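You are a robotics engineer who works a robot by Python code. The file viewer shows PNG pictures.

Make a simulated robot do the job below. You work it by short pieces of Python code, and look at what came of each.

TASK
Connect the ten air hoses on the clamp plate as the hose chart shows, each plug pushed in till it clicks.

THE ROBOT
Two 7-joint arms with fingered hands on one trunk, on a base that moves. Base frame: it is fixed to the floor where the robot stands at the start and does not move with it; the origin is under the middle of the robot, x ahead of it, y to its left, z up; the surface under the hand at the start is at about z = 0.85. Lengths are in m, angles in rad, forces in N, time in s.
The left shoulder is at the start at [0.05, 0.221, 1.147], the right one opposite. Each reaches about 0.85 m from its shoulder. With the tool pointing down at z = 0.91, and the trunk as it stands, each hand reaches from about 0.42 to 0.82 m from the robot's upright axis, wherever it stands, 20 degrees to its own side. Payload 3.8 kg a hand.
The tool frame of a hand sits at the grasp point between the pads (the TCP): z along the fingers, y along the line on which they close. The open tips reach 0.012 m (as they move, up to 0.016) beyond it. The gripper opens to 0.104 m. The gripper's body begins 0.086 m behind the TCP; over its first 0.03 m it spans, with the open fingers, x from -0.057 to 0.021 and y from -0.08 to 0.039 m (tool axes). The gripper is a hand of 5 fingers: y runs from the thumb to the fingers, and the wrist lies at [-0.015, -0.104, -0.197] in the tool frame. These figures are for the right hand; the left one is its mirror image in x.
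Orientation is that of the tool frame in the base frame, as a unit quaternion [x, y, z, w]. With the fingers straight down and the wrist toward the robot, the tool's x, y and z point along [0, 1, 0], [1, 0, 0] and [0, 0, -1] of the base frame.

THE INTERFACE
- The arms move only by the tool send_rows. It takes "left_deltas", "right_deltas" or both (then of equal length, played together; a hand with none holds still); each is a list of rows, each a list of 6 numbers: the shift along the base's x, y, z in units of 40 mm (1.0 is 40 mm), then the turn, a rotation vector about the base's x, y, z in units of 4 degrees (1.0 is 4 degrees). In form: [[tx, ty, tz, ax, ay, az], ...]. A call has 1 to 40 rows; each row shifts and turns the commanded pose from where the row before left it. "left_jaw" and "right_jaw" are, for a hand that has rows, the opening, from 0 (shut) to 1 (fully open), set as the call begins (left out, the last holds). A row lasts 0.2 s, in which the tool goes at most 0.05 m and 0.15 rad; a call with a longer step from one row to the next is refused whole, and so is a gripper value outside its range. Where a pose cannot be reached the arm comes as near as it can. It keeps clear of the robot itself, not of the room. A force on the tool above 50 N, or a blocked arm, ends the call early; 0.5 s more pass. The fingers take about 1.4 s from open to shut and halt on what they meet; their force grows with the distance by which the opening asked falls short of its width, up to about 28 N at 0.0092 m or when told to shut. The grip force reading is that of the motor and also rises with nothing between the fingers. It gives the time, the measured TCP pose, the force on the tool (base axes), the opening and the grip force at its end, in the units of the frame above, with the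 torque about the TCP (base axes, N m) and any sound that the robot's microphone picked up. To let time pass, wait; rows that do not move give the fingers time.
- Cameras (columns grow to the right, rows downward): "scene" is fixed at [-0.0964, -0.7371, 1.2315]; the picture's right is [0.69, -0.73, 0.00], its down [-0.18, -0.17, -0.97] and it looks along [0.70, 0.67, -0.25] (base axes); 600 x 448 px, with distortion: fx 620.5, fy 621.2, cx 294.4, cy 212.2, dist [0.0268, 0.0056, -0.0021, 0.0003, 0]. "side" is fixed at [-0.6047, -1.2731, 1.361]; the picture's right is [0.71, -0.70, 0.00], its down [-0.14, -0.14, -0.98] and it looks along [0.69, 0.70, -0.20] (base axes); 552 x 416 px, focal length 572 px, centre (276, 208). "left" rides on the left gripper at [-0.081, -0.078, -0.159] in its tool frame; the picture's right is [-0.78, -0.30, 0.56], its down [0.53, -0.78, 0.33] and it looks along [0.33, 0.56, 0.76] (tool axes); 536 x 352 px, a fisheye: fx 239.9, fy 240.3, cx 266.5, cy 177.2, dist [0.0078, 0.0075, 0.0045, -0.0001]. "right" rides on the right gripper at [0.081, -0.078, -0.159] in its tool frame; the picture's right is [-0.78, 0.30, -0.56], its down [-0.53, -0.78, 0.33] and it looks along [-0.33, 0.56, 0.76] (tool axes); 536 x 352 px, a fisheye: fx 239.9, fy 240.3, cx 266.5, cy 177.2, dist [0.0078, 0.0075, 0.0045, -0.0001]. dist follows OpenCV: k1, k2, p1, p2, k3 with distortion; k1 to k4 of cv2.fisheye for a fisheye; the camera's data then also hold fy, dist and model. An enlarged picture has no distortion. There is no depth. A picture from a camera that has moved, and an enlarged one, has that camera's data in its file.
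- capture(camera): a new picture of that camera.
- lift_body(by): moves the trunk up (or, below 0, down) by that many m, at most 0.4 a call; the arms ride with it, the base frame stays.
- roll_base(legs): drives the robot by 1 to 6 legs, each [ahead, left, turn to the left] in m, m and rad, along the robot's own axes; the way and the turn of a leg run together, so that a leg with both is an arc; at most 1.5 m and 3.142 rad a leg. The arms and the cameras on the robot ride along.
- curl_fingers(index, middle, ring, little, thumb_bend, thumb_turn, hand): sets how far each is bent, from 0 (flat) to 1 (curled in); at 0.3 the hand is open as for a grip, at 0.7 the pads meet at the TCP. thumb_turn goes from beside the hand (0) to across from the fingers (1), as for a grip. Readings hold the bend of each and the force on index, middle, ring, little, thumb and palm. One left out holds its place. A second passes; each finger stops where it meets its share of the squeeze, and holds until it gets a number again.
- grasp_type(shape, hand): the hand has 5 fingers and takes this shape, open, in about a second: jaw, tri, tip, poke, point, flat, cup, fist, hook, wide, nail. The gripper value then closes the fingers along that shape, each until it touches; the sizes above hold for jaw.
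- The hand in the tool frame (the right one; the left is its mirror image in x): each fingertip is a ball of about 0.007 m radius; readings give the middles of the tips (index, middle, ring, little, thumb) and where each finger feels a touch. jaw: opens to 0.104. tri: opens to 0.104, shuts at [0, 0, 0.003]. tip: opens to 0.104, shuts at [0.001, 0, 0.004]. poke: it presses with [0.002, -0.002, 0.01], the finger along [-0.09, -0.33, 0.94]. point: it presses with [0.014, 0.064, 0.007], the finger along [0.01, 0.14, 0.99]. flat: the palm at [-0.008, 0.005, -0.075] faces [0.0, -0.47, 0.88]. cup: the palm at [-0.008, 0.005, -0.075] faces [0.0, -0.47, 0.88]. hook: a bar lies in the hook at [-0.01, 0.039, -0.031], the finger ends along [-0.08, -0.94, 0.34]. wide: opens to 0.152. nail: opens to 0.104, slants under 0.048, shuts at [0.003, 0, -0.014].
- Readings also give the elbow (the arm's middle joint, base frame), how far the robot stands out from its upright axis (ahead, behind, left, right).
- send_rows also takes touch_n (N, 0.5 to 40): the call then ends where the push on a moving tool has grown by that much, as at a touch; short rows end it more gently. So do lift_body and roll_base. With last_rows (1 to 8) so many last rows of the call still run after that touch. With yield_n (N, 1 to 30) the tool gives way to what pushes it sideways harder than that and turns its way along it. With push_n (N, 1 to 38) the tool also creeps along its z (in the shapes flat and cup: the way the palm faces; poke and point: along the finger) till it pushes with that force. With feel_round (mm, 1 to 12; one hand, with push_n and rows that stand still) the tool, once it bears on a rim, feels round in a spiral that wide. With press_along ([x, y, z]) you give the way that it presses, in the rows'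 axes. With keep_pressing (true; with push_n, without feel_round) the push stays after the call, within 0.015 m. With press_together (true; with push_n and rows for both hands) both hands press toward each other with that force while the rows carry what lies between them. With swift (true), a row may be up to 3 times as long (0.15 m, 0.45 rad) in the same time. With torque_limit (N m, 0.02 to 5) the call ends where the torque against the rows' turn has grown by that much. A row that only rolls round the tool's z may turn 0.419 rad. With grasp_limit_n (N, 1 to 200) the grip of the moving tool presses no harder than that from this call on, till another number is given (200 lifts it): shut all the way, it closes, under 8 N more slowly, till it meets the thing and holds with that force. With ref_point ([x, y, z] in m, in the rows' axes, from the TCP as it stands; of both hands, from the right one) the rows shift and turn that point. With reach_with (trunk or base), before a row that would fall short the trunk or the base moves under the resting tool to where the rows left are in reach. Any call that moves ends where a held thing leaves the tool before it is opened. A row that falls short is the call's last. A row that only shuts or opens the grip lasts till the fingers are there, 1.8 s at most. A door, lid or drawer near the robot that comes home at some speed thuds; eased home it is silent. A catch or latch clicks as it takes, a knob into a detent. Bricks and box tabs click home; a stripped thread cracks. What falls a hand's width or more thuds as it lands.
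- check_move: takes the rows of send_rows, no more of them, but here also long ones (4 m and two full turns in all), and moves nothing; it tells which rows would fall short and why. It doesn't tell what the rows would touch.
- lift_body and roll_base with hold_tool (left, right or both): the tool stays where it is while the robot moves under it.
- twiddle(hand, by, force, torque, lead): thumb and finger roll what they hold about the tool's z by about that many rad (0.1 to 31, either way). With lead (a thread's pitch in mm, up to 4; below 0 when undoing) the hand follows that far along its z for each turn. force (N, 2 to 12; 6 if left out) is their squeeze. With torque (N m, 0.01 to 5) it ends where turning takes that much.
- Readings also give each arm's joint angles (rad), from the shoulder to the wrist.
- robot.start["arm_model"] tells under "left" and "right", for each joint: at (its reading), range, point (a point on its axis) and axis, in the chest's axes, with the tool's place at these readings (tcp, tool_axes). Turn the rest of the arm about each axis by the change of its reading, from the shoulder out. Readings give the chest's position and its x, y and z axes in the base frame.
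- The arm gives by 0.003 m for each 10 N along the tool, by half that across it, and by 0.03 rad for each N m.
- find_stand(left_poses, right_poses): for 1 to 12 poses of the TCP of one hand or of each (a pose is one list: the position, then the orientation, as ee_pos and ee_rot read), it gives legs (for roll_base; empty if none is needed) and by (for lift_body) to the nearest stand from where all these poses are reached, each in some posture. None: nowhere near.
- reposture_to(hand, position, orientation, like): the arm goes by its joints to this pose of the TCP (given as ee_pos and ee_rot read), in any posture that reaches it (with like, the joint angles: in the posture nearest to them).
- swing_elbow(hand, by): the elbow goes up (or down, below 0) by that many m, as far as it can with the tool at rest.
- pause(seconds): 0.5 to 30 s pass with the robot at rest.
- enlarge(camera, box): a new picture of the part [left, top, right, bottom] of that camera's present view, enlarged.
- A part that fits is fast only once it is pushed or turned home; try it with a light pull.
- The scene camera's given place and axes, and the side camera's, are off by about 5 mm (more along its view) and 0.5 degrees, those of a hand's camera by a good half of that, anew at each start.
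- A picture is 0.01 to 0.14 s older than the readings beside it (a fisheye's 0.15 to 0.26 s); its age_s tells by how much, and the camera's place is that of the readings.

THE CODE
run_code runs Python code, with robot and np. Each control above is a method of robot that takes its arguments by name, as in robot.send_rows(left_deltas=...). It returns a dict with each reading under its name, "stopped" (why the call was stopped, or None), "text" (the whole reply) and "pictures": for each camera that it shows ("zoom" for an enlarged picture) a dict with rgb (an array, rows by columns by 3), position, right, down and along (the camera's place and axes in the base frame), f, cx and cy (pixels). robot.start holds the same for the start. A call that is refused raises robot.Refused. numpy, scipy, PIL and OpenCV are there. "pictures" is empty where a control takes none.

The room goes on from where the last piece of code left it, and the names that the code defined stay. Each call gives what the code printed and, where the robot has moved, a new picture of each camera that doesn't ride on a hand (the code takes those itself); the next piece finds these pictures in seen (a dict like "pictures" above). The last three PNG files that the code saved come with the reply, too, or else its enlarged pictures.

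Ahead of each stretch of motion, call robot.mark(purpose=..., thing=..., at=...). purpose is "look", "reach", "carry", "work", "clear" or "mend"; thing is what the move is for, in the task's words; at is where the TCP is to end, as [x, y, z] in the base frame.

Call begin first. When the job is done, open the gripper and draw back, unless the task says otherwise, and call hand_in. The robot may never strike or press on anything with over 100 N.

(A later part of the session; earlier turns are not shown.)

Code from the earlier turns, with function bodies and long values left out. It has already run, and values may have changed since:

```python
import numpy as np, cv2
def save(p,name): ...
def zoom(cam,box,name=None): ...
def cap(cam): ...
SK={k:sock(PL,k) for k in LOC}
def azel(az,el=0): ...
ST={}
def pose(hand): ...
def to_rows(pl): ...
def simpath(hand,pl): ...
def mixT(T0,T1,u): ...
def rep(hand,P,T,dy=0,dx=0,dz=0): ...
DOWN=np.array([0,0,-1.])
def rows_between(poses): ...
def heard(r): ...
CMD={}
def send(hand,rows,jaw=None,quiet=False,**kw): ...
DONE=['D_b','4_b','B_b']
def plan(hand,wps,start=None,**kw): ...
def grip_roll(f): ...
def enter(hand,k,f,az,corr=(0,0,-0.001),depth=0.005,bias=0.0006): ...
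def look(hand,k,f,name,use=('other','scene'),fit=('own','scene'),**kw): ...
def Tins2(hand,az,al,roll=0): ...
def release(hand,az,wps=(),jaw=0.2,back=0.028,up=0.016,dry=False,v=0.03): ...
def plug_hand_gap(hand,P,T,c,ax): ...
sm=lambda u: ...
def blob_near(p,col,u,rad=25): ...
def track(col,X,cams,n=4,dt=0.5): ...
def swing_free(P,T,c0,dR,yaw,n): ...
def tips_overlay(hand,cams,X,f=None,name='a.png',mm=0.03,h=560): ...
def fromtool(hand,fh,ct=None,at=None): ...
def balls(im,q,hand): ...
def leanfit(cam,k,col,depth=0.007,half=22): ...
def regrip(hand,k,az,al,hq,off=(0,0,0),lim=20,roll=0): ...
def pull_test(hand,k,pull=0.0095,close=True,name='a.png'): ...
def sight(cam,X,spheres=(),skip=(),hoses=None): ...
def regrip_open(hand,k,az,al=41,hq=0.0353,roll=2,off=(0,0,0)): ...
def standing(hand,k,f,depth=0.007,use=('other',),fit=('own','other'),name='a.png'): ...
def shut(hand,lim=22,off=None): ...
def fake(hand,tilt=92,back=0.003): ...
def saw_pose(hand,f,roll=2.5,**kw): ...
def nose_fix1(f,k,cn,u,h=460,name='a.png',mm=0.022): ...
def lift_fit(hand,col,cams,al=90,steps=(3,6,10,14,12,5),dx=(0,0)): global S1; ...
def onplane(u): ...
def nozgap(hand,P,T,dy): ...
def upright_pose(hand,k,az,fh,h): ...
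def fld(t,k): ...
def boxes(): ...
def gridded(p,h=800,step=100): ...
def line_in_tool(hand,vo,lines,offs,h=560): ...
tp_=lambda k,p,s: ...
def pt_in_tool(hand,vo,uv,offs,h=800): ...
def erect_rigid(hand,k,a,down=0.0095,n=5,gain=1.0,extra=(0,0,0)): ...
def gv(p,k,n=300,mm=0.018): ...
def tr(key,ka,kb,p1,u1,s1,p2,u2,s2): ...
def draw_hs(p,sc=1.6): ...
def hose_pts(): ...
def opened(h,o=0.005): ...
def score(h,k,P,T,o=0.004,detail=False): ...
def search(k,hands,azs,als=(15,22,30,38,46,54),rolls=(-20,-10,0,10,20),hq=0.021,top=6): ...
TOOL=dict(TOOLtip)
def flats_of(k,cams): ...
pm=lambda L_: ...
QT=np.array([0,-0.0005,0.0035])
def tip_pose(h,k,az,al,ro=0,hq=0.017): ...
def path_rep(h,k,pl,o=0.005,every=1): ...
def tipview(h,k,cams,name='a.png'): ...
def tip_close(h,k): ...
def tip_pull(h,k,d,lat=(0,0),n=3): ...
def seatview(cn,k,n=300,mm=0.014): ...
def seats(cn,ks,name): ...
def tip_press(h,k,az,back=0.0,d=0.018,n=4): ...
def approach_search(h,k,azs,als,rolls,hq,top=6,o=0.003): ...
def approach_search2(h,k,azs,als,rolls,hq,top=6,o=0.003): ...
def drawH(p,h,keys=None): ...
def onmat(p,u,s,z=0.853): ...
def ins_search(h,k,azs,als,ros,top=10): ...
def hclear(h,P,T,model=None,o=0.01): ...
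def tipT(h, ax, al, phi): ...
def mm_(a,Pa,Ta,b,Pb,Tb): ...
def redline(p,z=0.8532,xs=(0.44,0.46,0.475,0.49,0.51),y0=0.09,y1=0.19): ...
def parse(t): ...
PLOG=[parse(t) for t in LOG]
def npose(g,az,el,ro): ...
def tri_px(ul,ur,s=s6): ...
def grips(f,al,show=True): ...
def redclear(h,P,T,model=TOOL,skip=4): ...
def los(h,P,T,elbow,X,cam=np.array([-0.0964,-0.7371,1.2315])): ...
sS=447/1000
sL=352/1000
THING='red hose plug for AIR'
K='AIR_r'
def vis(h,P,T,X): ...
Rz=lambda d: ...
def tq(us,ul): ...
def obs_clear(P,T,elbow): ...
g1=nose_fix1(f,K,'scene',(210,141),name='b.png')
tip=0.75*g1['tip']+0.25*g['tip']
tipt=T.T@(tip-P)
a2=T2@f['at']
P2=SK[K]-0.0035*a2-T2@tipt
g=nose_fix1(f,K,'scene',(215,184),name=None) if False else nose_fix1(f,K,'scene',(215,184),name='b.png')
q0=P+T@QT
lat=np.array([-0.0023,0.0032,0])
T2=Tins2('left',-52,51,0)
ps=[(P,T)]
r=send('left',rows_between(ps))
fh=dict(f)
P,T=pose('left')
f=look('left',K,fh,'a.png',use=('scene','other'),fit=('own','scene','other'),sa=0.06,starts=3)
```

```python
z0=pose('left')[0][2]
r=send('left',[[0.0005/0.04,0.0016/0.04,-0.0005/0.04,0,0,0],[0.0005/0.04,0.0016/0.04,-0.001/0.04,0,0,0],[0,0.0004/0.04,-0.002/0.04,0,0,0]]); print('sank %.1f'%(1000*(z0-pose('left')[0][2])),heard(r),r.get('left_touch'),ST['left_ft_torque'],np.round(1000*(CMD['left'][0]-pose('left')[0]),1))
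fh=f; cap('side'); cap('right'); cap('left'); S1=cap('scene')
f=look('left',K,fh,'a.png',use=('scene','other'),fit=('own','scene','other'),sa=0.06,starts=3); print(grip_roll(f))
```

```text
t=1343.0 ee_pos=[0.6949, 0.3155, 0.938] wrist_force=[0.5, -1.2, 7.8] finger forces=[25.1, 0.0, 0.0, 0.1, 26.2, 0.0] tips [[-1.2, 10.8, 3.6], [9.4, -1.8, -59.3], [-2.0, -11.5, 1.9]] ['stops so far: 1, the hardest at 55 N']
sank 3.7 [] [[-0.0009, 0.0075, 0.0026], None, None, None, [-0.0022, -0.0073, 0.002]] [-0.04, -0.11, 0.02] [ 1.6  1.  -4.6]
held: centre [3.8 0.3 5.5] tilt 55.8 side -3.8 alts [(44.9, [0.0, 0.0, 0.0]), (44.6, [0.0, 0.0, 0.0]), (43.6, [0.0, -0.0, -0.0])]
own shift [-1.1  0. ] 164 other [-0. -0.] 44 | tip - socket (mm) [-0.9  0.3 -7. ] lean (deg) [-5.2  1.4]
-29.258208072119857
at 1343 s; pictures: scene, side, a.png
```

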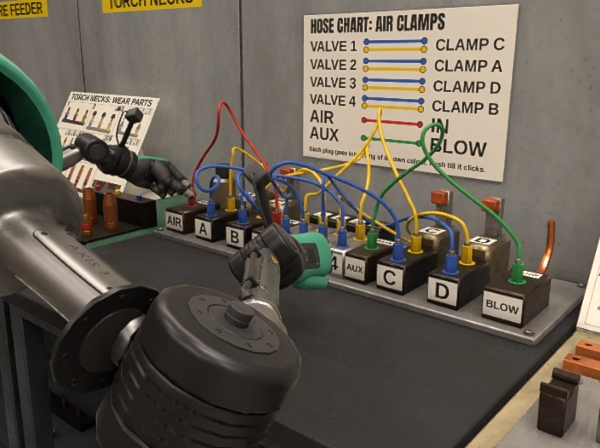

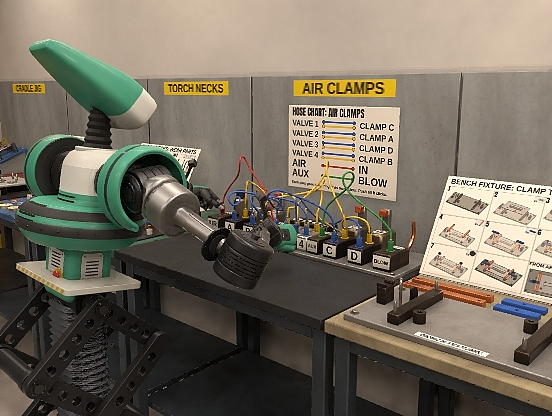

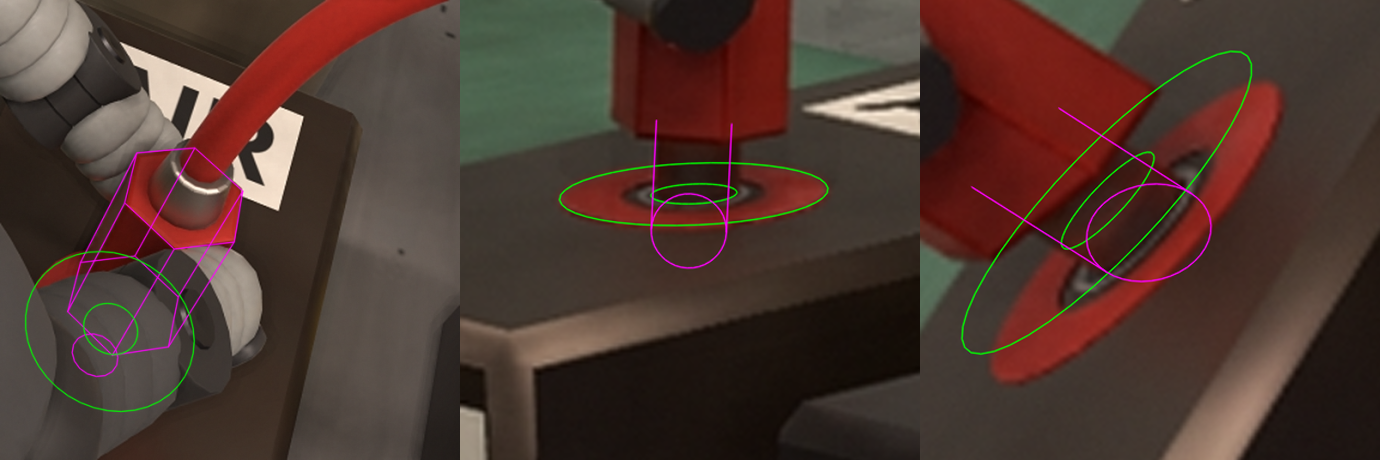

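```python
z0=pose('left')[0][2]
robot.mark(purpose='work',thing=THING,at=list(map(float,pose('left')[0]-[0,0,0.008])))
r=send('left',[[-0.0003/0.04,0.0003/0.04,-0.004/0.04,0,0,0]]*4); print('sank %.1f'%(1000*(z0-pose('left')[0][2])),heard(r),r.get('left_touch'),ST['left_ft_torque'],np.round(1000*(CMD['left'][0]-pose('left')[0]),1))
cap('side'); cap('right'); Rp=cap('right'); S1=cap('scene')
save(np.hstack([seatview('scene',K,450,0.02),seatview('right',K,450,0.02)]),'a.png')
```

```text
t=1344.1 ee_pos=[0.6949, 0.3173, 0.9296] wrist_force=[3.5, -1.7, 16.5] finger forces=[27.1, 0.0, 0.1, 0.1, 25.9, 0.0] tips [[-1.2, 10.8, 3.6], [9.4, -1.8, -59.3], [-2.0, -11.5, 1.9]] ['heard: snap', 'stops so far: 1, the hardest at 55 N']
sank 8.4 ['heard: snap'] [[-0.0012, 0.0078, 0.0033], None, None, None, [-0.003, -0.0064, 0.002]] [-0.05, -0.13, -0.03] [  0.4   0.4 -12.2]
at 1344 s; pictures: scene, side, a.png
```

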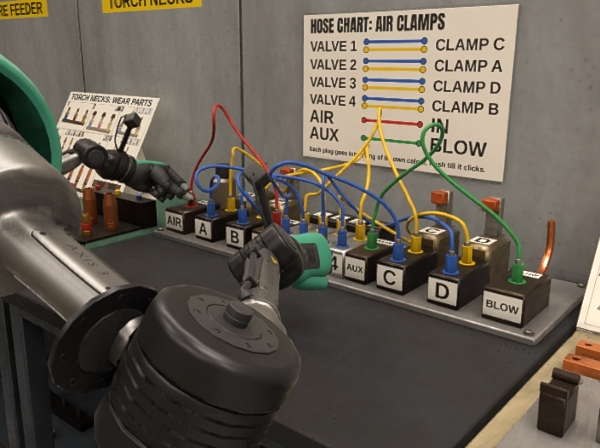

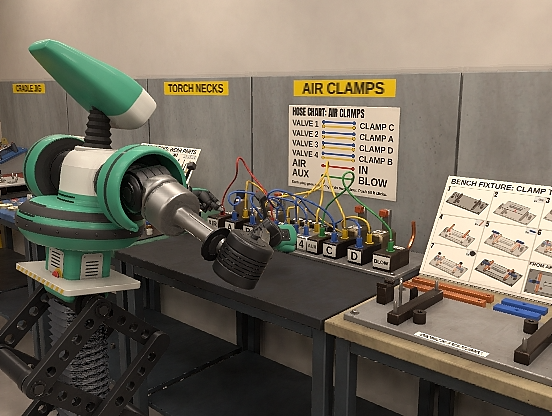

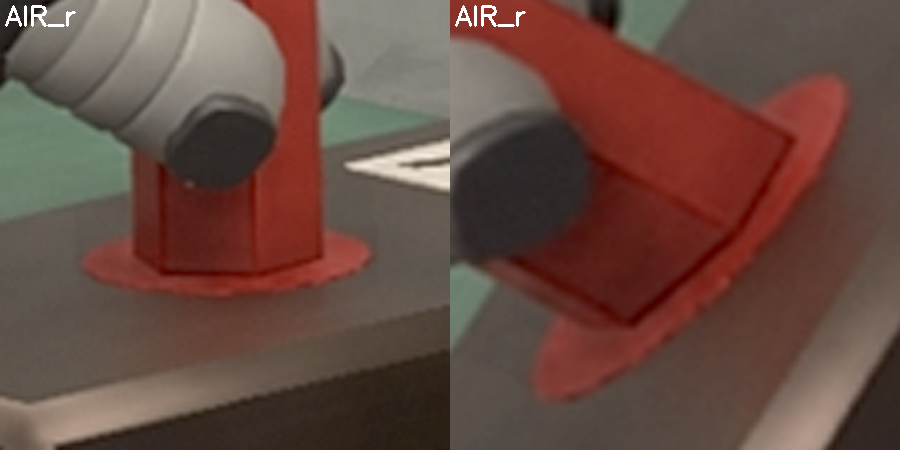

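```python
P,T=pose('left'); Pc,Tc=CMD['left']; e=np.array([0.001,-0.0005,0])
r=send('left',rows_between([(Pc,Tc),((Pc+P)/2,Tc),(P+e,Tc),(P+e+[0,0,0.004],Tc)])+[[0]*6]*2); print('rise %.1f'%(1000*(pose('left')[0][2]-P[2])),r.get('left_mean force'),ST['left_ft_torque'],heard(r))
DONE.append(K) if isinstance(DONE,list) else DONE.add(K)
cap('side'); cap('right'); Rp=cap('right'); S1=cap('scene')
save(np.hstack([seatview('scene',K,450,0.02),seatview('right',K,450,0.02)]),'a.png'); print(len(DONE))
```

```text
t=1345.2 ee_pos=[0.6937, 0.3174, 0.9316] wrist_force=[0.5, -3.4, -0.4] finger forces=[25.3, 0.0, 0.0, 0.0, 27.3, 0.1] tips [[-1.2, 10.8, 3.6], [9.4, -1.8, -59.3], [-0.4, -11.9, 2.8]] ['stops so far: 1, the hardest at 55 N']
rise 2.0 [-0.28, -2.56, -0.2] [-0.06, -0.01, 0.02] []
20
at 1345 s; pictures: scene, side, a.png
```

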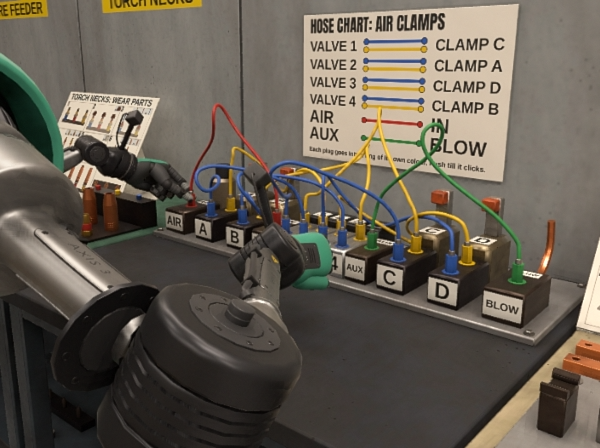

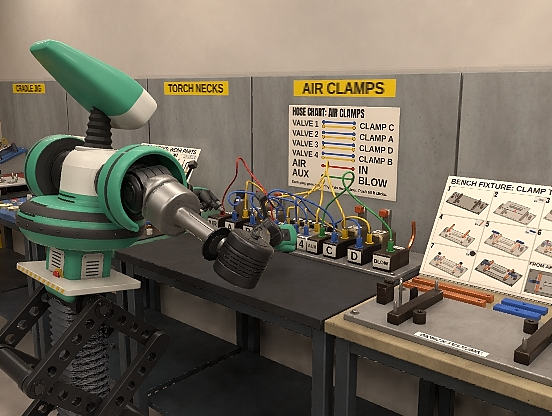

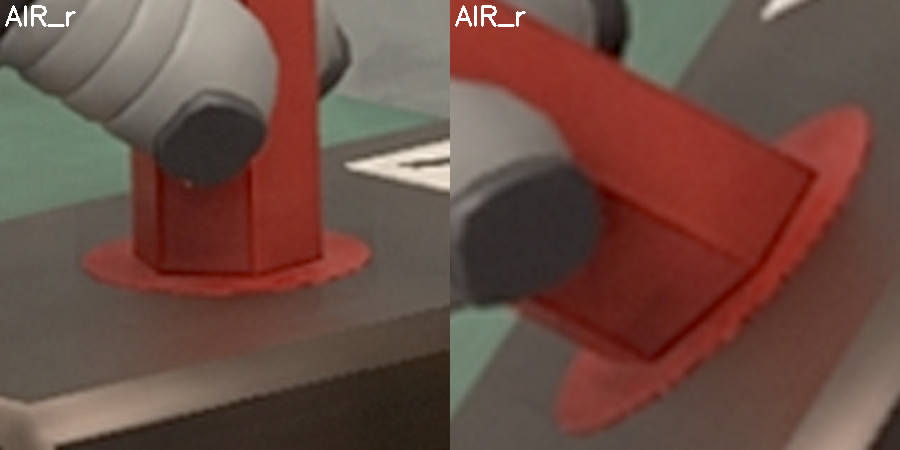

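```python
z0=pose('left')[0][2]
r=send('left',[[0,-0.0006/0.04,0.002/0.04,0,0,0],[0,-0.0006/0.04,0.0015/0.04,0,0,0]]+[[0]*6]*2); print('rise %.1f'%(1000*(pose('left')[0][2]-z0)),r.get('left_mean force'),ST['left_ft_torque'],heard(r))
cap('side'); cap('right'); pR=Rp=cap('right'); S1=cap('scene')
save(np.hstack([seatview('scene',K,450,0.02),seatview('right',K,450,0.02)]),'a.png'); save(gridded(pR,1000),'b.png')
```

```text
t=1346.1 ee_pos=[0.6937, 0.3156, 0.9322] wrist_force=[-1.3, -1.7, -6.8] finger forces=[24.5, 0.0, 0.1, 0.1, 27.0, 0.0] tips [[-1.2, 10.8, 3.6], [9.4, -1.8, -59.3], [0.2, -12.0, 2.4]] ['stops so far: 1, the hardest at 55 N']
rise 0.6 [-1.24, -1.9, -6.31] [-0.09, 0.03, 0.03] []
at 1346 s; pictures: scene, side, a.png, b.png
```

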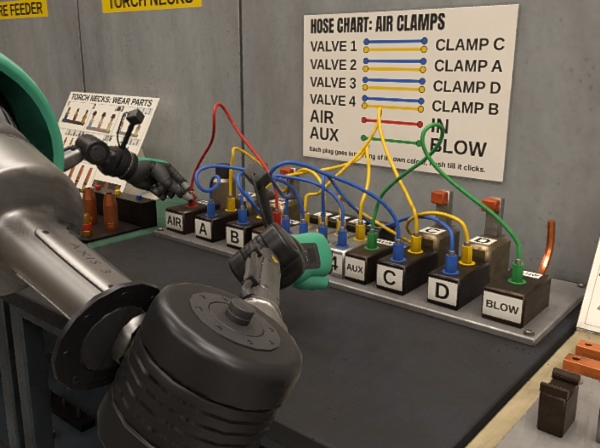

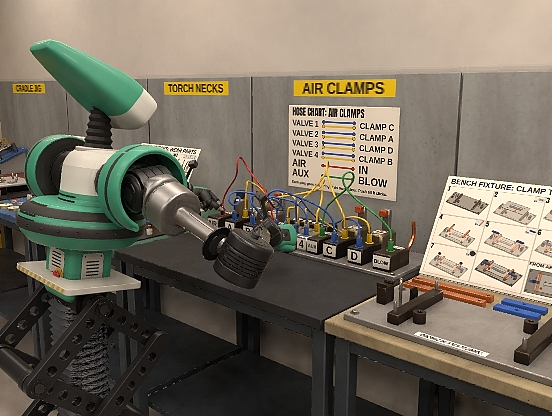

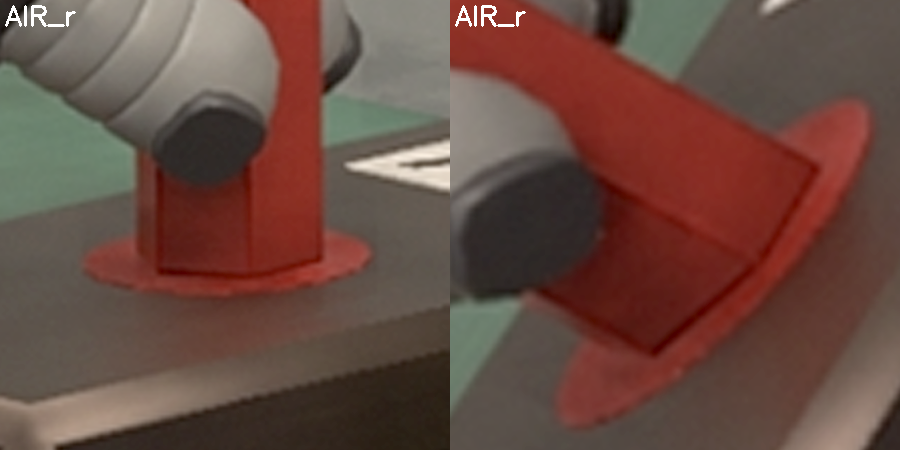

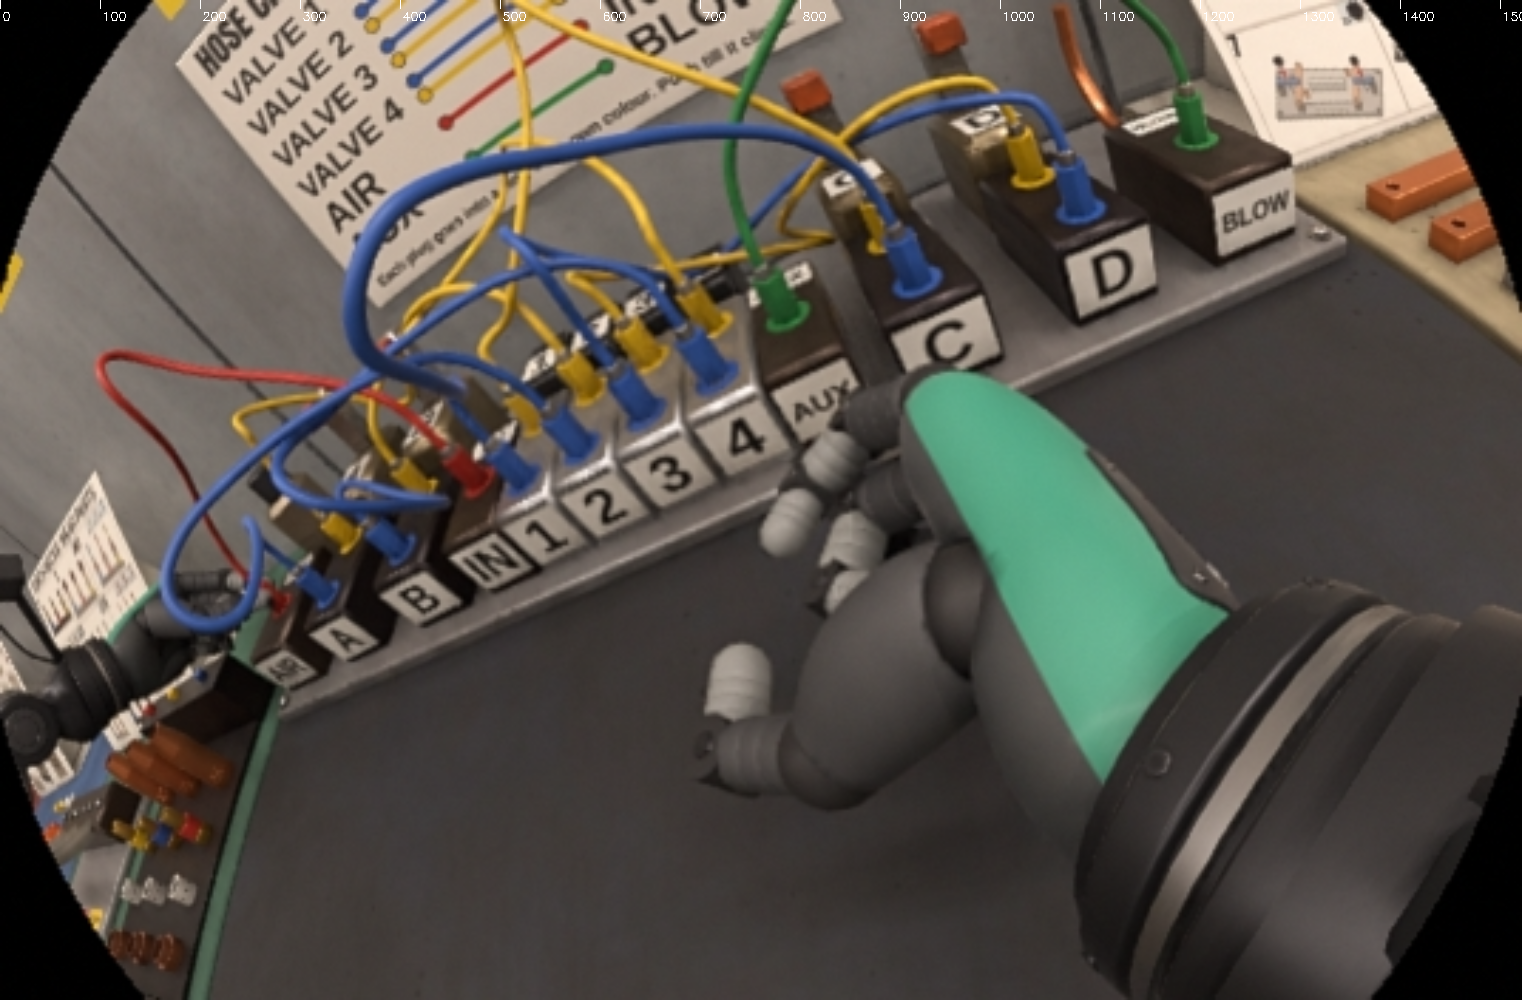

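```python
P,T=pose('left'); Tw=Tins2('left',-90,38,0)
wpsL=[(np.array([0.64,0.325,1.0]),mixT(T,Tw,0.2)),(np.array([0.54,0.25,1.06]),Tw)]
pl=release('left',-52,wps=wpsL,back=0.022,up=0.018,dry=True,v=0.028); s_=simpath('left',pl)
print(len(pl[0]),np.round(s_[-1][0],2),[min(obs_clear(p_,t_,x[-1][3])) for (p_,t_),x in zip(pl[0],s_)],[min(list(hclear('left',p_,t_,TOOL)[0].values())+[99]) for p_,t_ in pl[0]],vis('left',*pl[0][-1],SK['4_b']),vis('left',*pl[0][-1],SK['D_y']))
assert min(min(obs_clear(p_,t_,x[-1][3])) for (p_,t_),x in zip(pl[0],s_))>12
r=release('left',-52,wps=wpsL,back=0.022,up=0.018,jaw=0.24,v=0.028); print(r['stopped'],heard(r))
cap('side'); cap('right'); cap('left'); pL=Lp=cap('left'); pR=Rp=cap('right'); S1=cap('scene')
seats('right',['AIR_r','IN_r','B_b','1_b','2_b','3_b','4_b','3_y','4_y','AUX_g','C_b','D_y'],'a.png')
save(gridded(pL,1000),'b.png'); pS=zoom('scene',[230,100,530,324]); save(gridded(pS,1000),'c.png')
```

```text
11 [ 0.72  1.   -0.14  1.97  1.4  -1.31  0.76] [28, 36, 49, 61, 74, 90, 107, 127, 147, 163, 169] [99, 99, 99, 99, 99, 99, 99, 99, 99, 99, 99] ([396, 144], 60) ([429, 118], 63)
t=1349.7 ee_pos=[0.5399, 0.2503, 1.0592] wrist_force=[0.9, 0.4, 0.0] finger forces=[0.1, 0.0, 0.0, 0.1, 0.1, 0.0] tips [[-0.1, 18.8, 4.4], [7.8, -3.8, -48.0], [0.0, -19.8, 1.7]] ['stops so far: 1, the hardest at 55 N']
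None []
at 1350 s; pictures: scene, side, a.png, b.png, c.png
```

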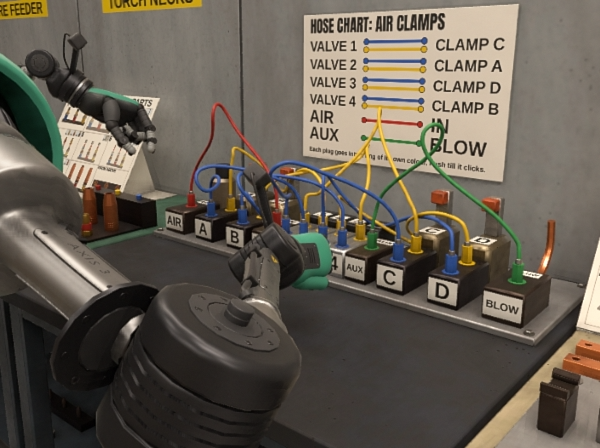

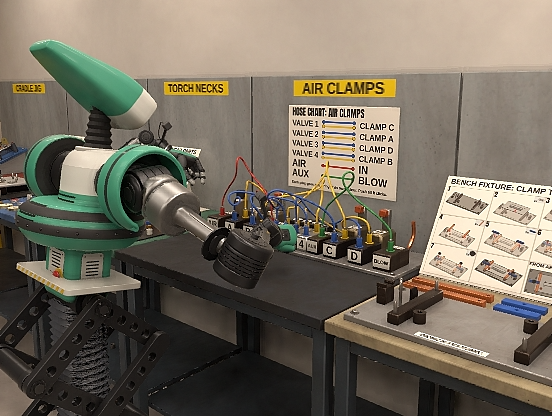

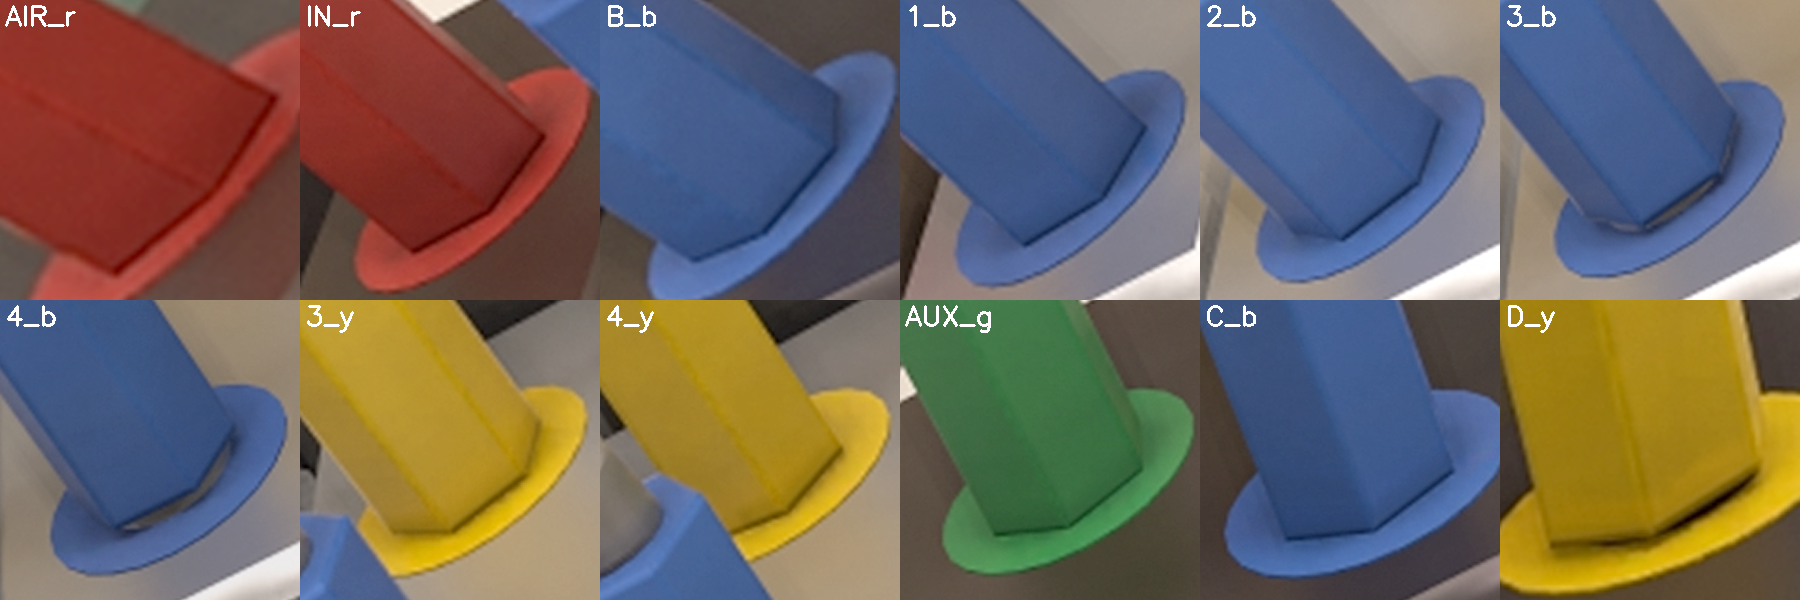

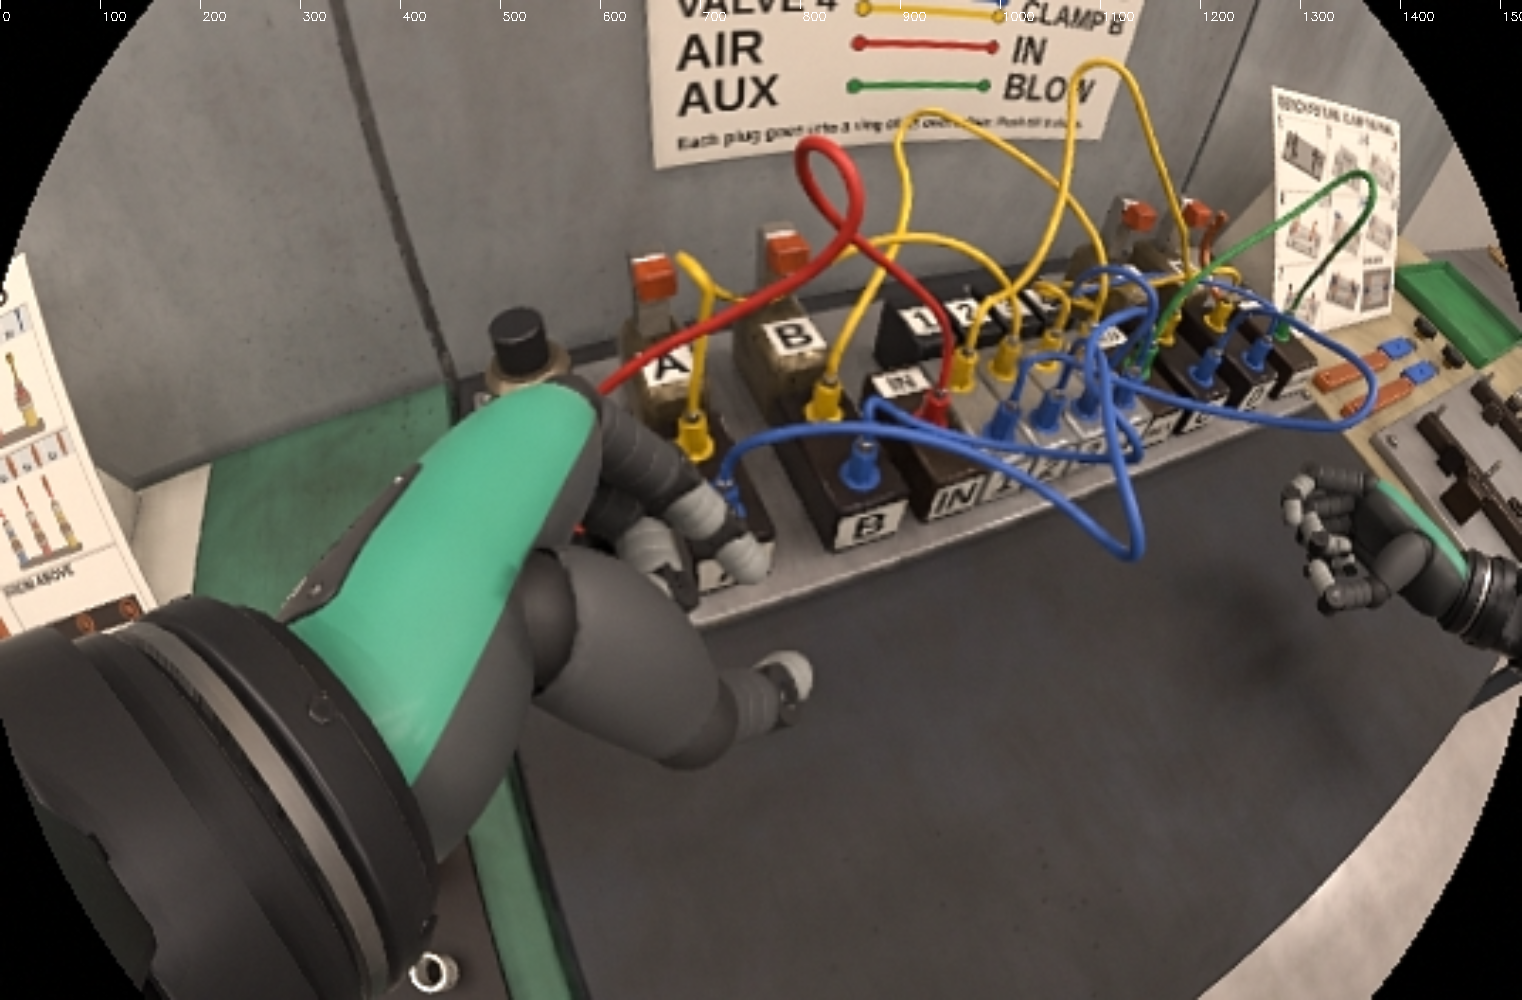

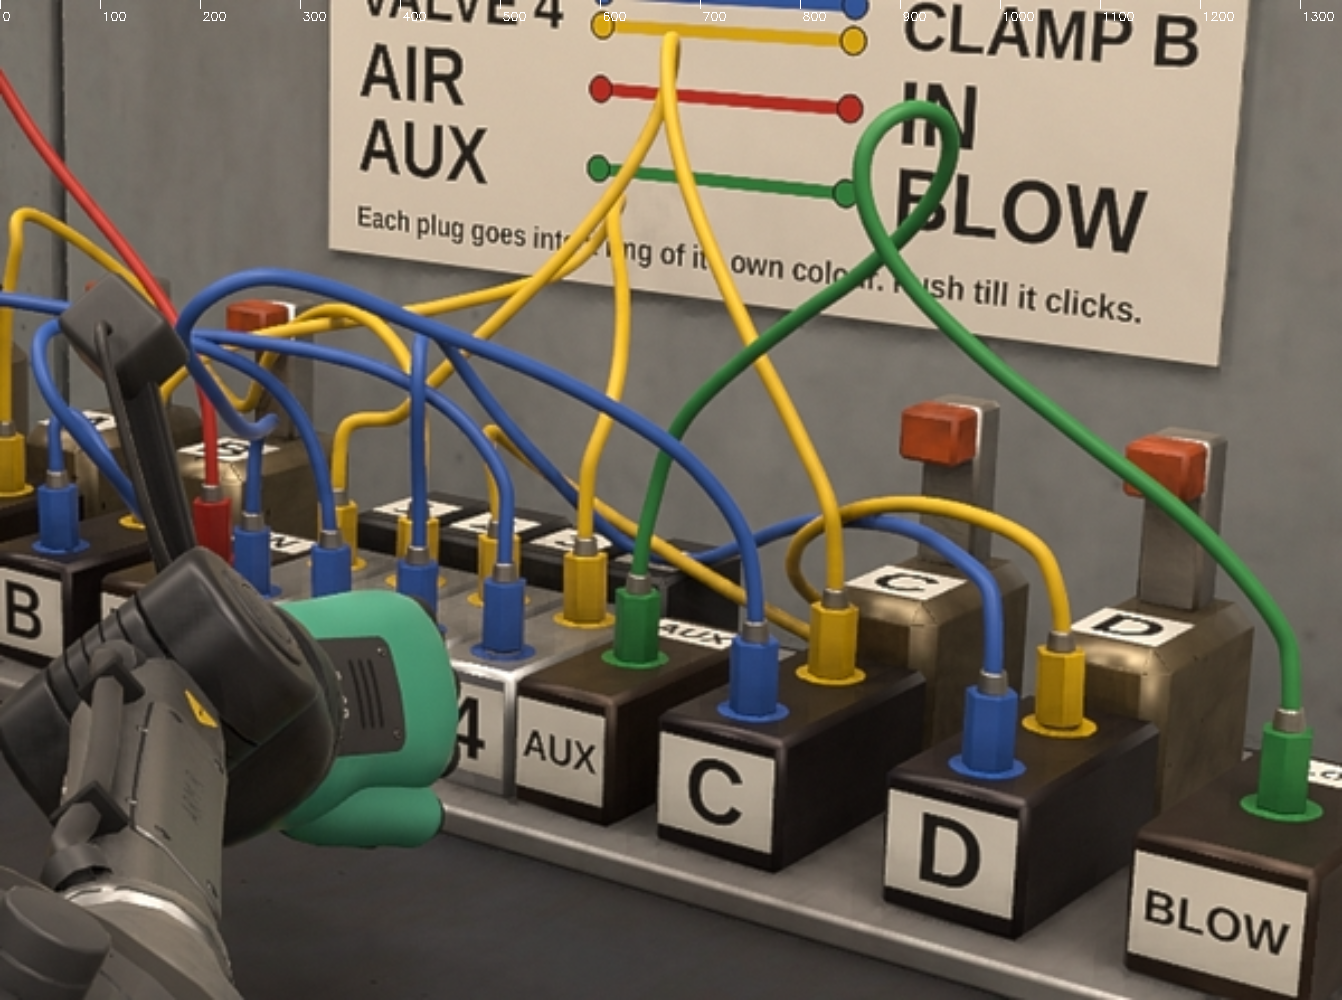

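```python
sR=352/1000
tr('1Cb','1_b','C_b',pS,[(255,455),(262,428),(272,418),(252,430),(220,410),(195,370),(185,330),(210,293),(270,275),(340,292),(440,332),(560,382),(660,432),(725,500),(750,570)],sS,
   pL,[(1022,370),(1045,357),(1090,366),(1160,392),(1240,415),(1310,425),(1355,412),(1373,385),(1350,345),(1300,322),(1260,308),(1235,320)],sL)
tr('g','AUX_g','BLOW_g',pS,[(648,510),(672,435),(720,375),(800,315),(880,260),(935,200),(953,150),(935,112),(895,115),(866,155),(868,215),(905,280),(980,355),(1080,435),(1180,510),(1255,585),(1287,650)],sS,
   pL,[(1163,315),(1195,280),(1250,245),(1310,207),(1345,180),(1365,177),(1372,205),(1350,240),(1310,280)],sL)
tr('3Db','3_b','D_b',pS,[(418,450),(420,350),(430,330),(450,350),(490,410),(560,485),(630,535),(695,558),(760,535),(830,520),(900,527),(960,555),(990,610)],sS,
   pR,[(560,290),(520,245),(505,235),(540,250),(620,265),(700,265),(735,245),(770,205),(830,155),(900,118),(970,100),(1030,102),(1058,135)],sR)
tr('3Dy','3_y','D_y',pS,[(492,445),(495,430),(520,450),(600,510),(700,570),(790,620),(835,635),(810,605),(792,570),(810,530),(860,508),(920,503),(990,520),(1040,555),(1057,610)],sS,
   pR,[(595,290),(575,275),(620,268),(700,262),(780,248),(828,238),(800,228),(785,220),(800,185),(850,130),(910,90),(965,80),(1000,95)],sR)
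HP,HSS,HID=hose_pts()
ims=flats_of('4_b',['right','scene'])+flats_of('3_b',['right'])+flats_of('D_y',['right','scene']); save(np.hstack(ims),'a.png')
```

```text
len 0.506 mean miss 0.0007
1Cb [[0.688, 0.025, 0.953], [0.677, 0.005, 0.987], [0.641, -0.023, 0.995], [0.604, -0.042, 1.009], [0.57, -0.066, 1.028], [0.544, -0.087, 1.058], [0.563, -0.122, 1.071], [0.583, -0.161, 1.057], [0.612, -0.19, 1.04], [0.654, -0.186, 1.023], [0.687, -0.196, 0.995], [0.699, -0.209, 0.953]]
len 0.481 mean miss 0.0009
g [[0.721, -0.143, 0.953], [0.721, -0.154, 0.995], [0.716, -0.182, 1.028], [0.711, -0.217, 1.054], [0.71, -0.251, 1.081], [0.701, -0.274, 1.116], [0.669, -0.264, 1.112], [0.677, -0.278, 1.073], [0.693, -0.306, 1.044], [0.71, -0.338, 1.019], [0.725, -0.369, 0.992], [0.733, -0.388, 0.954]]
len 0.487 mean miss 0.0005
3Db [[0.694, -0.058, 0.953], [0.682, -0.067, 0.991], [0.694, -0.059, 1.021], [0.731, -0.047, 1.008], [0.749, -0.066, 0.974], [0.774, -0.086, 0.946], [0.786, -0.119, 0.933], [0.778, -0.159, 0.95], [0.76, -0.196, 0.966], [0.747, -0.237, 0.973], [0.724, -0.274, 0.975], [0.703, -0.3, 0.952]]
len 0.424 mean miss 0.0007
3Dy [[0.746, -0.056, 0.949], [0.753, -0.059, 0.973], [0.767, -0.082, 0.953], [0.798, -0.092, 0.933], [0.8, -0.127, 0.92], [0.799, -0.164, 0.91], [0.805, -0.16, 0.925], [0.782, -0.175, 0.95], [0.763, -0.203, 0.969], [0.76, -0.239, 0.98], [0.753, -0.272, 0.98], [0.756, -0.296, 0.952]]
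4_b corner az 30 centre [ 1.   0.5 14.8] [64.6, 63.7, 62.5, 59.1]
3_b corner az 51 centre [ 0.4 -0.4 14.1] [38.2, 38.1, 37.7, 37.6]
D_y corner az 38 centre [ 0.2  0.9 14.3] [29.2, 28.7, 28.6, 28.5]
at 1350 s; pictures: a.png
```

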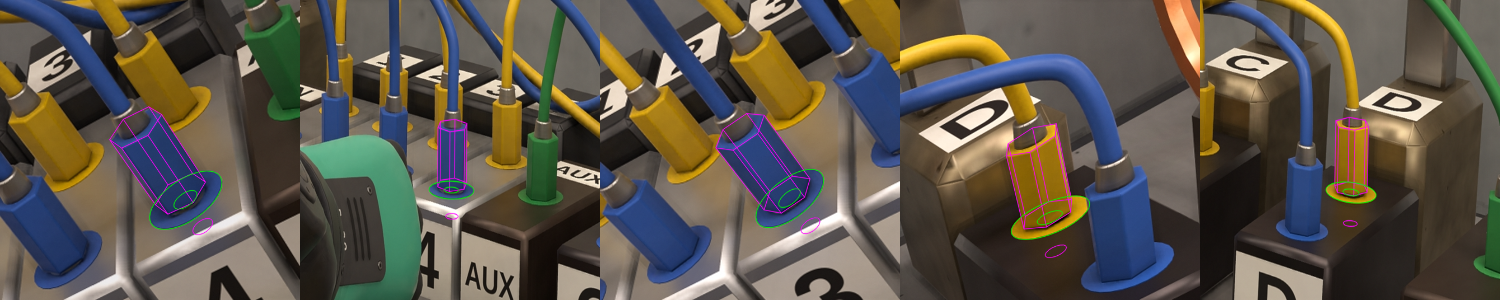

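```python
def pinch_search(h,k,azs,als,ros,hq=0.02,top=8,o=0.004):
    R=[]
    for az in azs:
        for al in als:
            for ro in ros:
                s=score(h,k,*tip_pose(h,k,az,al,ro,hq),o=o)
                if s[0]>0.0005: R.append((s[1]-0.15*min(1000*s[0],4),az,al,ro))
    R.sort(); n=0
    for x in R:
        P_,T_=tip_pose(h,k,*x[1:],hq); rp=rep(h,P_,T_)
        if rp is None or rp[1]<0.15: continue
        print(h,k,x[1:],'margin',rp[1],score(h,k,P_,T_,o=o,detail=True)); n+=1
        if n>=top: break
pinch_search('right','4_b',[22,30,38,82,90],[25,35,45,55,65,72],[-10,0,10])
pinch_search('right','3_b',[-9,-2,43,51,58],[25,35,45,55,65,72],[-10,0,10])
pinch_search('right','D_y',[-22,30,38,46,90,98],[20,30,40,50],[-12,0,12])
```

```text
right 4_b (22, 25, 0) margin 0.25 (np.float64(6.2), {})
right 4_b (22, 55, 10) margin 0.54 (np.float64(10.2), {})
right 4_b (22, 65, -10) margin 0.48 (np.float64(5.9), {})
right 4_b (22, 65, 0) margin 0.55 (np.float64(6.7), {})
right 4_b (22, 65, 10) margin 0.51 (np.float64(8.3), {})
right 4_b (30, 55, -10) margin 0.72 (np.float64(4.8), {})
right 4_b (30, 55, 0) margin 0.65 (np.float64(6.6), {})
right 4_b (30, 55, 10) margin 0.64 (np.float64(9.0), {})
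right 3_b (-2, 72, 10) margin 0.35 (np.float64(3.6), {})
right 3_b (-2, 65, 10) margin 0.25 (np.float64(3.2), {})
right 3_b (-9, 72, -10) margin 0.18 (np.float64(4.2), {'2Ab': (0.2, 6)})
right 3_b (-9, 72, 0) margin 0.24 (np.float64(3.0), {'2Ab': (0.0, 1)})
right 3_b (-2, 72, 0) margin 0.32 (np.float64(2.3), {})
right 3_b (-2, 72, -10) margin 0.23 (np.float64(1.7), {})
right 3_b (-2, 65, 0) margin 0.32 (np.float64(1.6), {})
right 3_b (-2, 65, -10) margin 0.23 (np.float64(0.9), {})
right D_y (30, 20, -12) margin 0.62 (np.float64(6.2), {'g': (0.7, 24)})
right D_y (30, 30, -12) margin 0.77 (np.float64(8.2), {'g': (0.8, 21)})
right D_y (98, 30, 12) margin 0.43 (np.float64(1.7), {'g': (0.6, 13)})
right D_y (38, 30, -12) margin 0.84 (np.float64(4.0), {'g': (1.1, 24)})
right D_y (38, 40, -12) margin 0.97 (np.float64(5.9), {'g': (1.2, 21)})
right D_y (46, 20, 0) margin 0.83 (np.float64(3.4), {'3Db': (0.3, 1), 'g': (0.9, 28)})
right D_y (30, 20, 12) margin 0.65 (np.float64(3.4), {'3Db': (1.1, 10), 'g': (0.2, 5)})
right D_y (38, 20, -12) margin 0.74 (np.float64(2.2), {'g': (1.1, 19)})
at 1350 s; pictures: none, as the robot has not moved
```

```python
K='3_b'; THING='blue hose plug at valve 3'
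for az,al,ro in((-5,66,5),(-5,62,8),(-3,60,10),(-7,68,5)):
    print(az,al,ro,score('right',K,*tip_pose('right',K,az,al,ro,0.02),o=0.004,detail=True),score('right',K,*tip_pose('right',K,az,al,ro,0.016),o=0.0,detail=True))
az=-4; Pg,Tg=tip_pose('right',K,az,65,8,0.0205); P,T=pose('right')
wps=[(np.array([0.59,-0.085,0.945]),mixT(T,Tg,0.55)),(Pg-0.045*azel(az)+[0,0,0.006],Tg),(Pg,Tg,0.012)]
pl=plan('right',wps,v=0.026); path_rep('right',K,pl,o=0.004); print('q4max',max(x[0][3] for x in simpath('right',pl)),np.round(simpath('right',pl)[-1][-1][3],2)); print(robot.check_move(right_deltas=to_rows(pl))['text'][:100])
```

```text
-5 66 5 (np.float64(3.7), {'2Ab': (0.1, 4)}) (np.float64(5.9), {'2Ab': (0.1, 1)})
-5 62 8 (np.float64(3.3), {'2Ab': (0.4, 13), '4Bb': (0.1, 5)}) (np.float64(5.5), {'2Ab': (0.3, 11), '4Bb': (0.1, 3)})
-3 60 10 (np.float64(3.4), {'2Ab': (0.3, 12), '4Bb': (0.1, 5)}) (np.float64(5.5), {'2Ab': (0.3, 10), '4Bb': (0.1, 3)})
-7 68 5 (np.float64(3.3), {'2Ab': (0.1, 4)}) (np.float64(5.5), {'2Ab': (0.1, 3)})
16 rows, ik err 0.0002 q [ 0.8  -0.1  -0.71  1.27 -0.96 -1.61  2.49] min|q6| 0.45
   [ 0.527 -0.123  0.936] 55.3 {}
   [ 0.536 -0.118  0.938] 56.9 {}
   [ 0.548 -0.111  0.939] 59.0 {}
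   [ 0.559 -0.104  0.941] 61.0 {}
   [ 0.571 -0.096  0.942] 62.9 {}
   [ 0.583 -0.089  0.944] 64.6 {}
   [ 0.594 -0.083  0.944] 65.1 {}
   [ 0.606 -0.076  0.943] 58.4 {}
   [ 0.617 -0.07   0.942] 49.6 {}
   [ 0.629 -0.064  0.941] 40.5 {}
   [ 0.64  -0.059  0.94 ] 28.9 {}
   [ 0.652 -0.057  0.938] 19.8 {}
   [ 0.664 -0.058  0.937] 14.5 {}
   [ 0.675 -0.059  0.935] 10.1 {}
   [ 0.684 -0.059  0.934] 5.6 {'2Ab': (0.0, 0)}
   [ 0.687 -0.059  0.934] 3.7 {'2Ab': (0.1, 2)}
q4max 2.286804526377661 [ 0.27 -0.15  0.93]
every row is in reach
right fingertips at the last pose, as now bent (base frame): [[0.676, -0.079,
at 1350 s; pictures: scene, side
```

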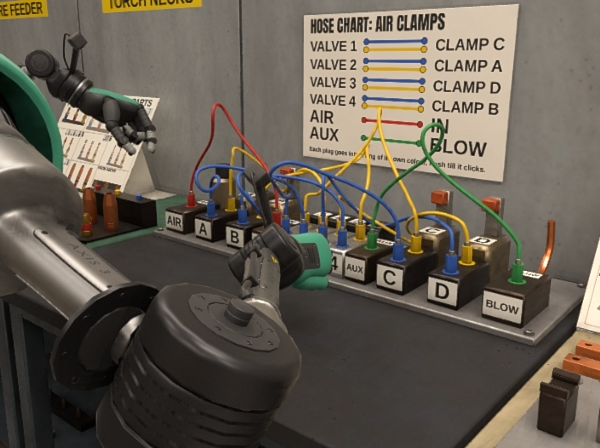

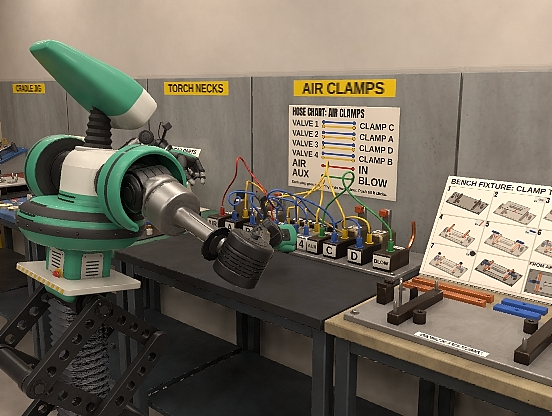

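```python
for az,al,ro in((-4,65,8),(-4,66,3),(-5,68,0),(-2,64,4),(0,62,6),(2,60,8)):
    Pg,Tg=tip_pose('right',K,az,al,ro,0.0205)
    wps=[(np.array([0.59,-0.085,0.945]),mixT(T,Tg,0.55)),(Pg-0.045*azel(az)+[0,0,0.006],Tg),(Pg,Tg,0.012)]
    pl=plan('right',wps,v=0.026); s_=simpath('right',pl); E=np.array([x[-1][3] for x in s_])
    print(az,al,ro,np.round(s_[-1][0],2),np.round(E[-1],3),'edge dist min %.3f'%np.hypot(np.minimum(E[:,0]-0.29,0),E[:,2]-0.85).min(),score('right',K,Pg,Tg,o=0.004,detail=True),rep('right',Pg,Tg))
el=[(d['t'],d[h+'_elbow']) for d in PLOG for h in('left','right') if h+'_elbow' in d and isinstance(d[h+'_elbow'],list)]
el.sort(key=lambda e:np.hypot(min(e[1][0]-0.29,0),e[1][2]-0.85)); print(el[:6])
```

```text
-4 65 8 [ 0.8  -0.1  -0.71  1.27 -0.96 -1.61  2.49] [ 0.266 -0.146  0.929] edge dist min 0.075 (np.float64(3.7), {'2Ab': (0.1, 2)}) ([0.75, -0.17, -0.62, 1.27, -1.07, -1.54, 2.45], 0.23, [0.25, -0.13, 0.92])
-4 66 3 [ 0.78 -0.1  -0.69  1.31 -0.93 -1.59  2.54] [ 0.262 -0.146  0.926] edge dist min 0.076 (np.float64(3.0), {'2Ab': (0.0, 1)}) ([0.8, -0.09, -0.71, 1.31, -0.91, -1.61, 2.55], 0.31, [0.26, -0.15, 0.93])
-5 68 0 [ 0.77 -0.12 -0.66  1.31 -0.96 -1.57  2.59] [ 0.258 -0.142  0.924] edge dist min 0.077 (np.float64(3.3), {'2Ab': (0.0, 0)}) ([0.72, -0.18, -0.58, 1.31, -1.05, -1.52, 2.55], 0.22, [0.25, -0.13, 0.92])
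-2 64 4 [ 0.79 -0.07 -0.71  1.34 -0.88 -1.6   2.49] [ 0.265 -0.154  0.927] edge dist min 0.074 (np.float64(2.0), {}) ([0.73, -0.16, -0.59, 1.34, -1.01, -1.52, 2.43], 0.24, [0.25, -0.13, 0.92])
0 62 6 [ 0.8  -0.05 -0.73  1.36 -0.84 -1.6   2.43] [ 0.267 -0.162  0.928] edge dist min 0.073 (np.float64(1.4), {}) ([0.8, -0.05, -0.72, 1.36, -0.84, -1.6, 2.43], 0.35, [0.27, -0.16, 0.93])
2 60 8 [ 0.82 -0.02 -0.75  1.38 -0.8  -1.61  2.38] [ 0.27  -0.169  0.929] edge dist min 0.073 (np.float64(1.1), {}) ([0.73, -0.12, -0.61, 1.38, -0.96, -1.52, 2.31], 0.28, [0.25, -0.14, 0.92])
[(933.8, [0.2456, 0.1895, 0.9208]), (935.4, [0.2456, 0.1895, 0.9208]), (933.2, [0.2452, 0.1895, 0.9209]), (1183.0, [0.2447, 0.2219, 0.9285]), (1187.7, [0.2403, 0.2238, 0.9288]), (1176.9, [0.2025, 0.1768, 0.8855])]
at 1350 s; pictures: none, as the robot has not moved
```

```python
az=-5; Pg,Tg=tip_pose('right',K,az,66,5,0.0205)
for dz in(0.03,0.05):
    D_=np.array([0,0,dz]); wps=[(np.array([0.59,-0.085,0.952])-D_,mixT(T,Tg,0.55)),(Pg-0.045*azel(az)+[0,0,0.006]-D_,Tg),(Pg-D_,Tg,0.012)]
    pl=plan('right',wps,v=0.026); s_=simpath('right',pl); E=np.array([x[-1][3] for x in s_])+D_
    print(dz,np.round(s_[-1][0],2),np.round(E[-1],3),'edge dist min %.3f'%np.hypot(np.minimum(E[:,0]-0.29,0),E[:,2]-0.85).min(),hclear('right',P+D_,T,{'right':opened('right',0.045)}),[score('right',K,p_+D_,t_,o=0.004,detail=True)[1] for p_,t_ in pl[0][::2]])
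```

```text
0.03 [ 0.75 -0.14 -0.66  1.22 -1.02 -1.55  2.59] [ 0.253 -0.135  0.952] edge dist min 0.101 ({}, 84) [{}, {}, {}, {}, {}, {}, {}, {}, {'2Ab': (0.1, 4)}]
0.05 [ 0.72 -0.17 -0.63  1.17 -1.07 -1.5   2.62] [ 0.247 -0.128  0.968] edge dist min 0.120 ({'1Cb': 37}, 104) [{}, {}, {}, {}, {}, {}, {}, {}, {'2Ab': (0.1, 4)}]
at 1350 s; pictures: none, as the robot has not moved
```

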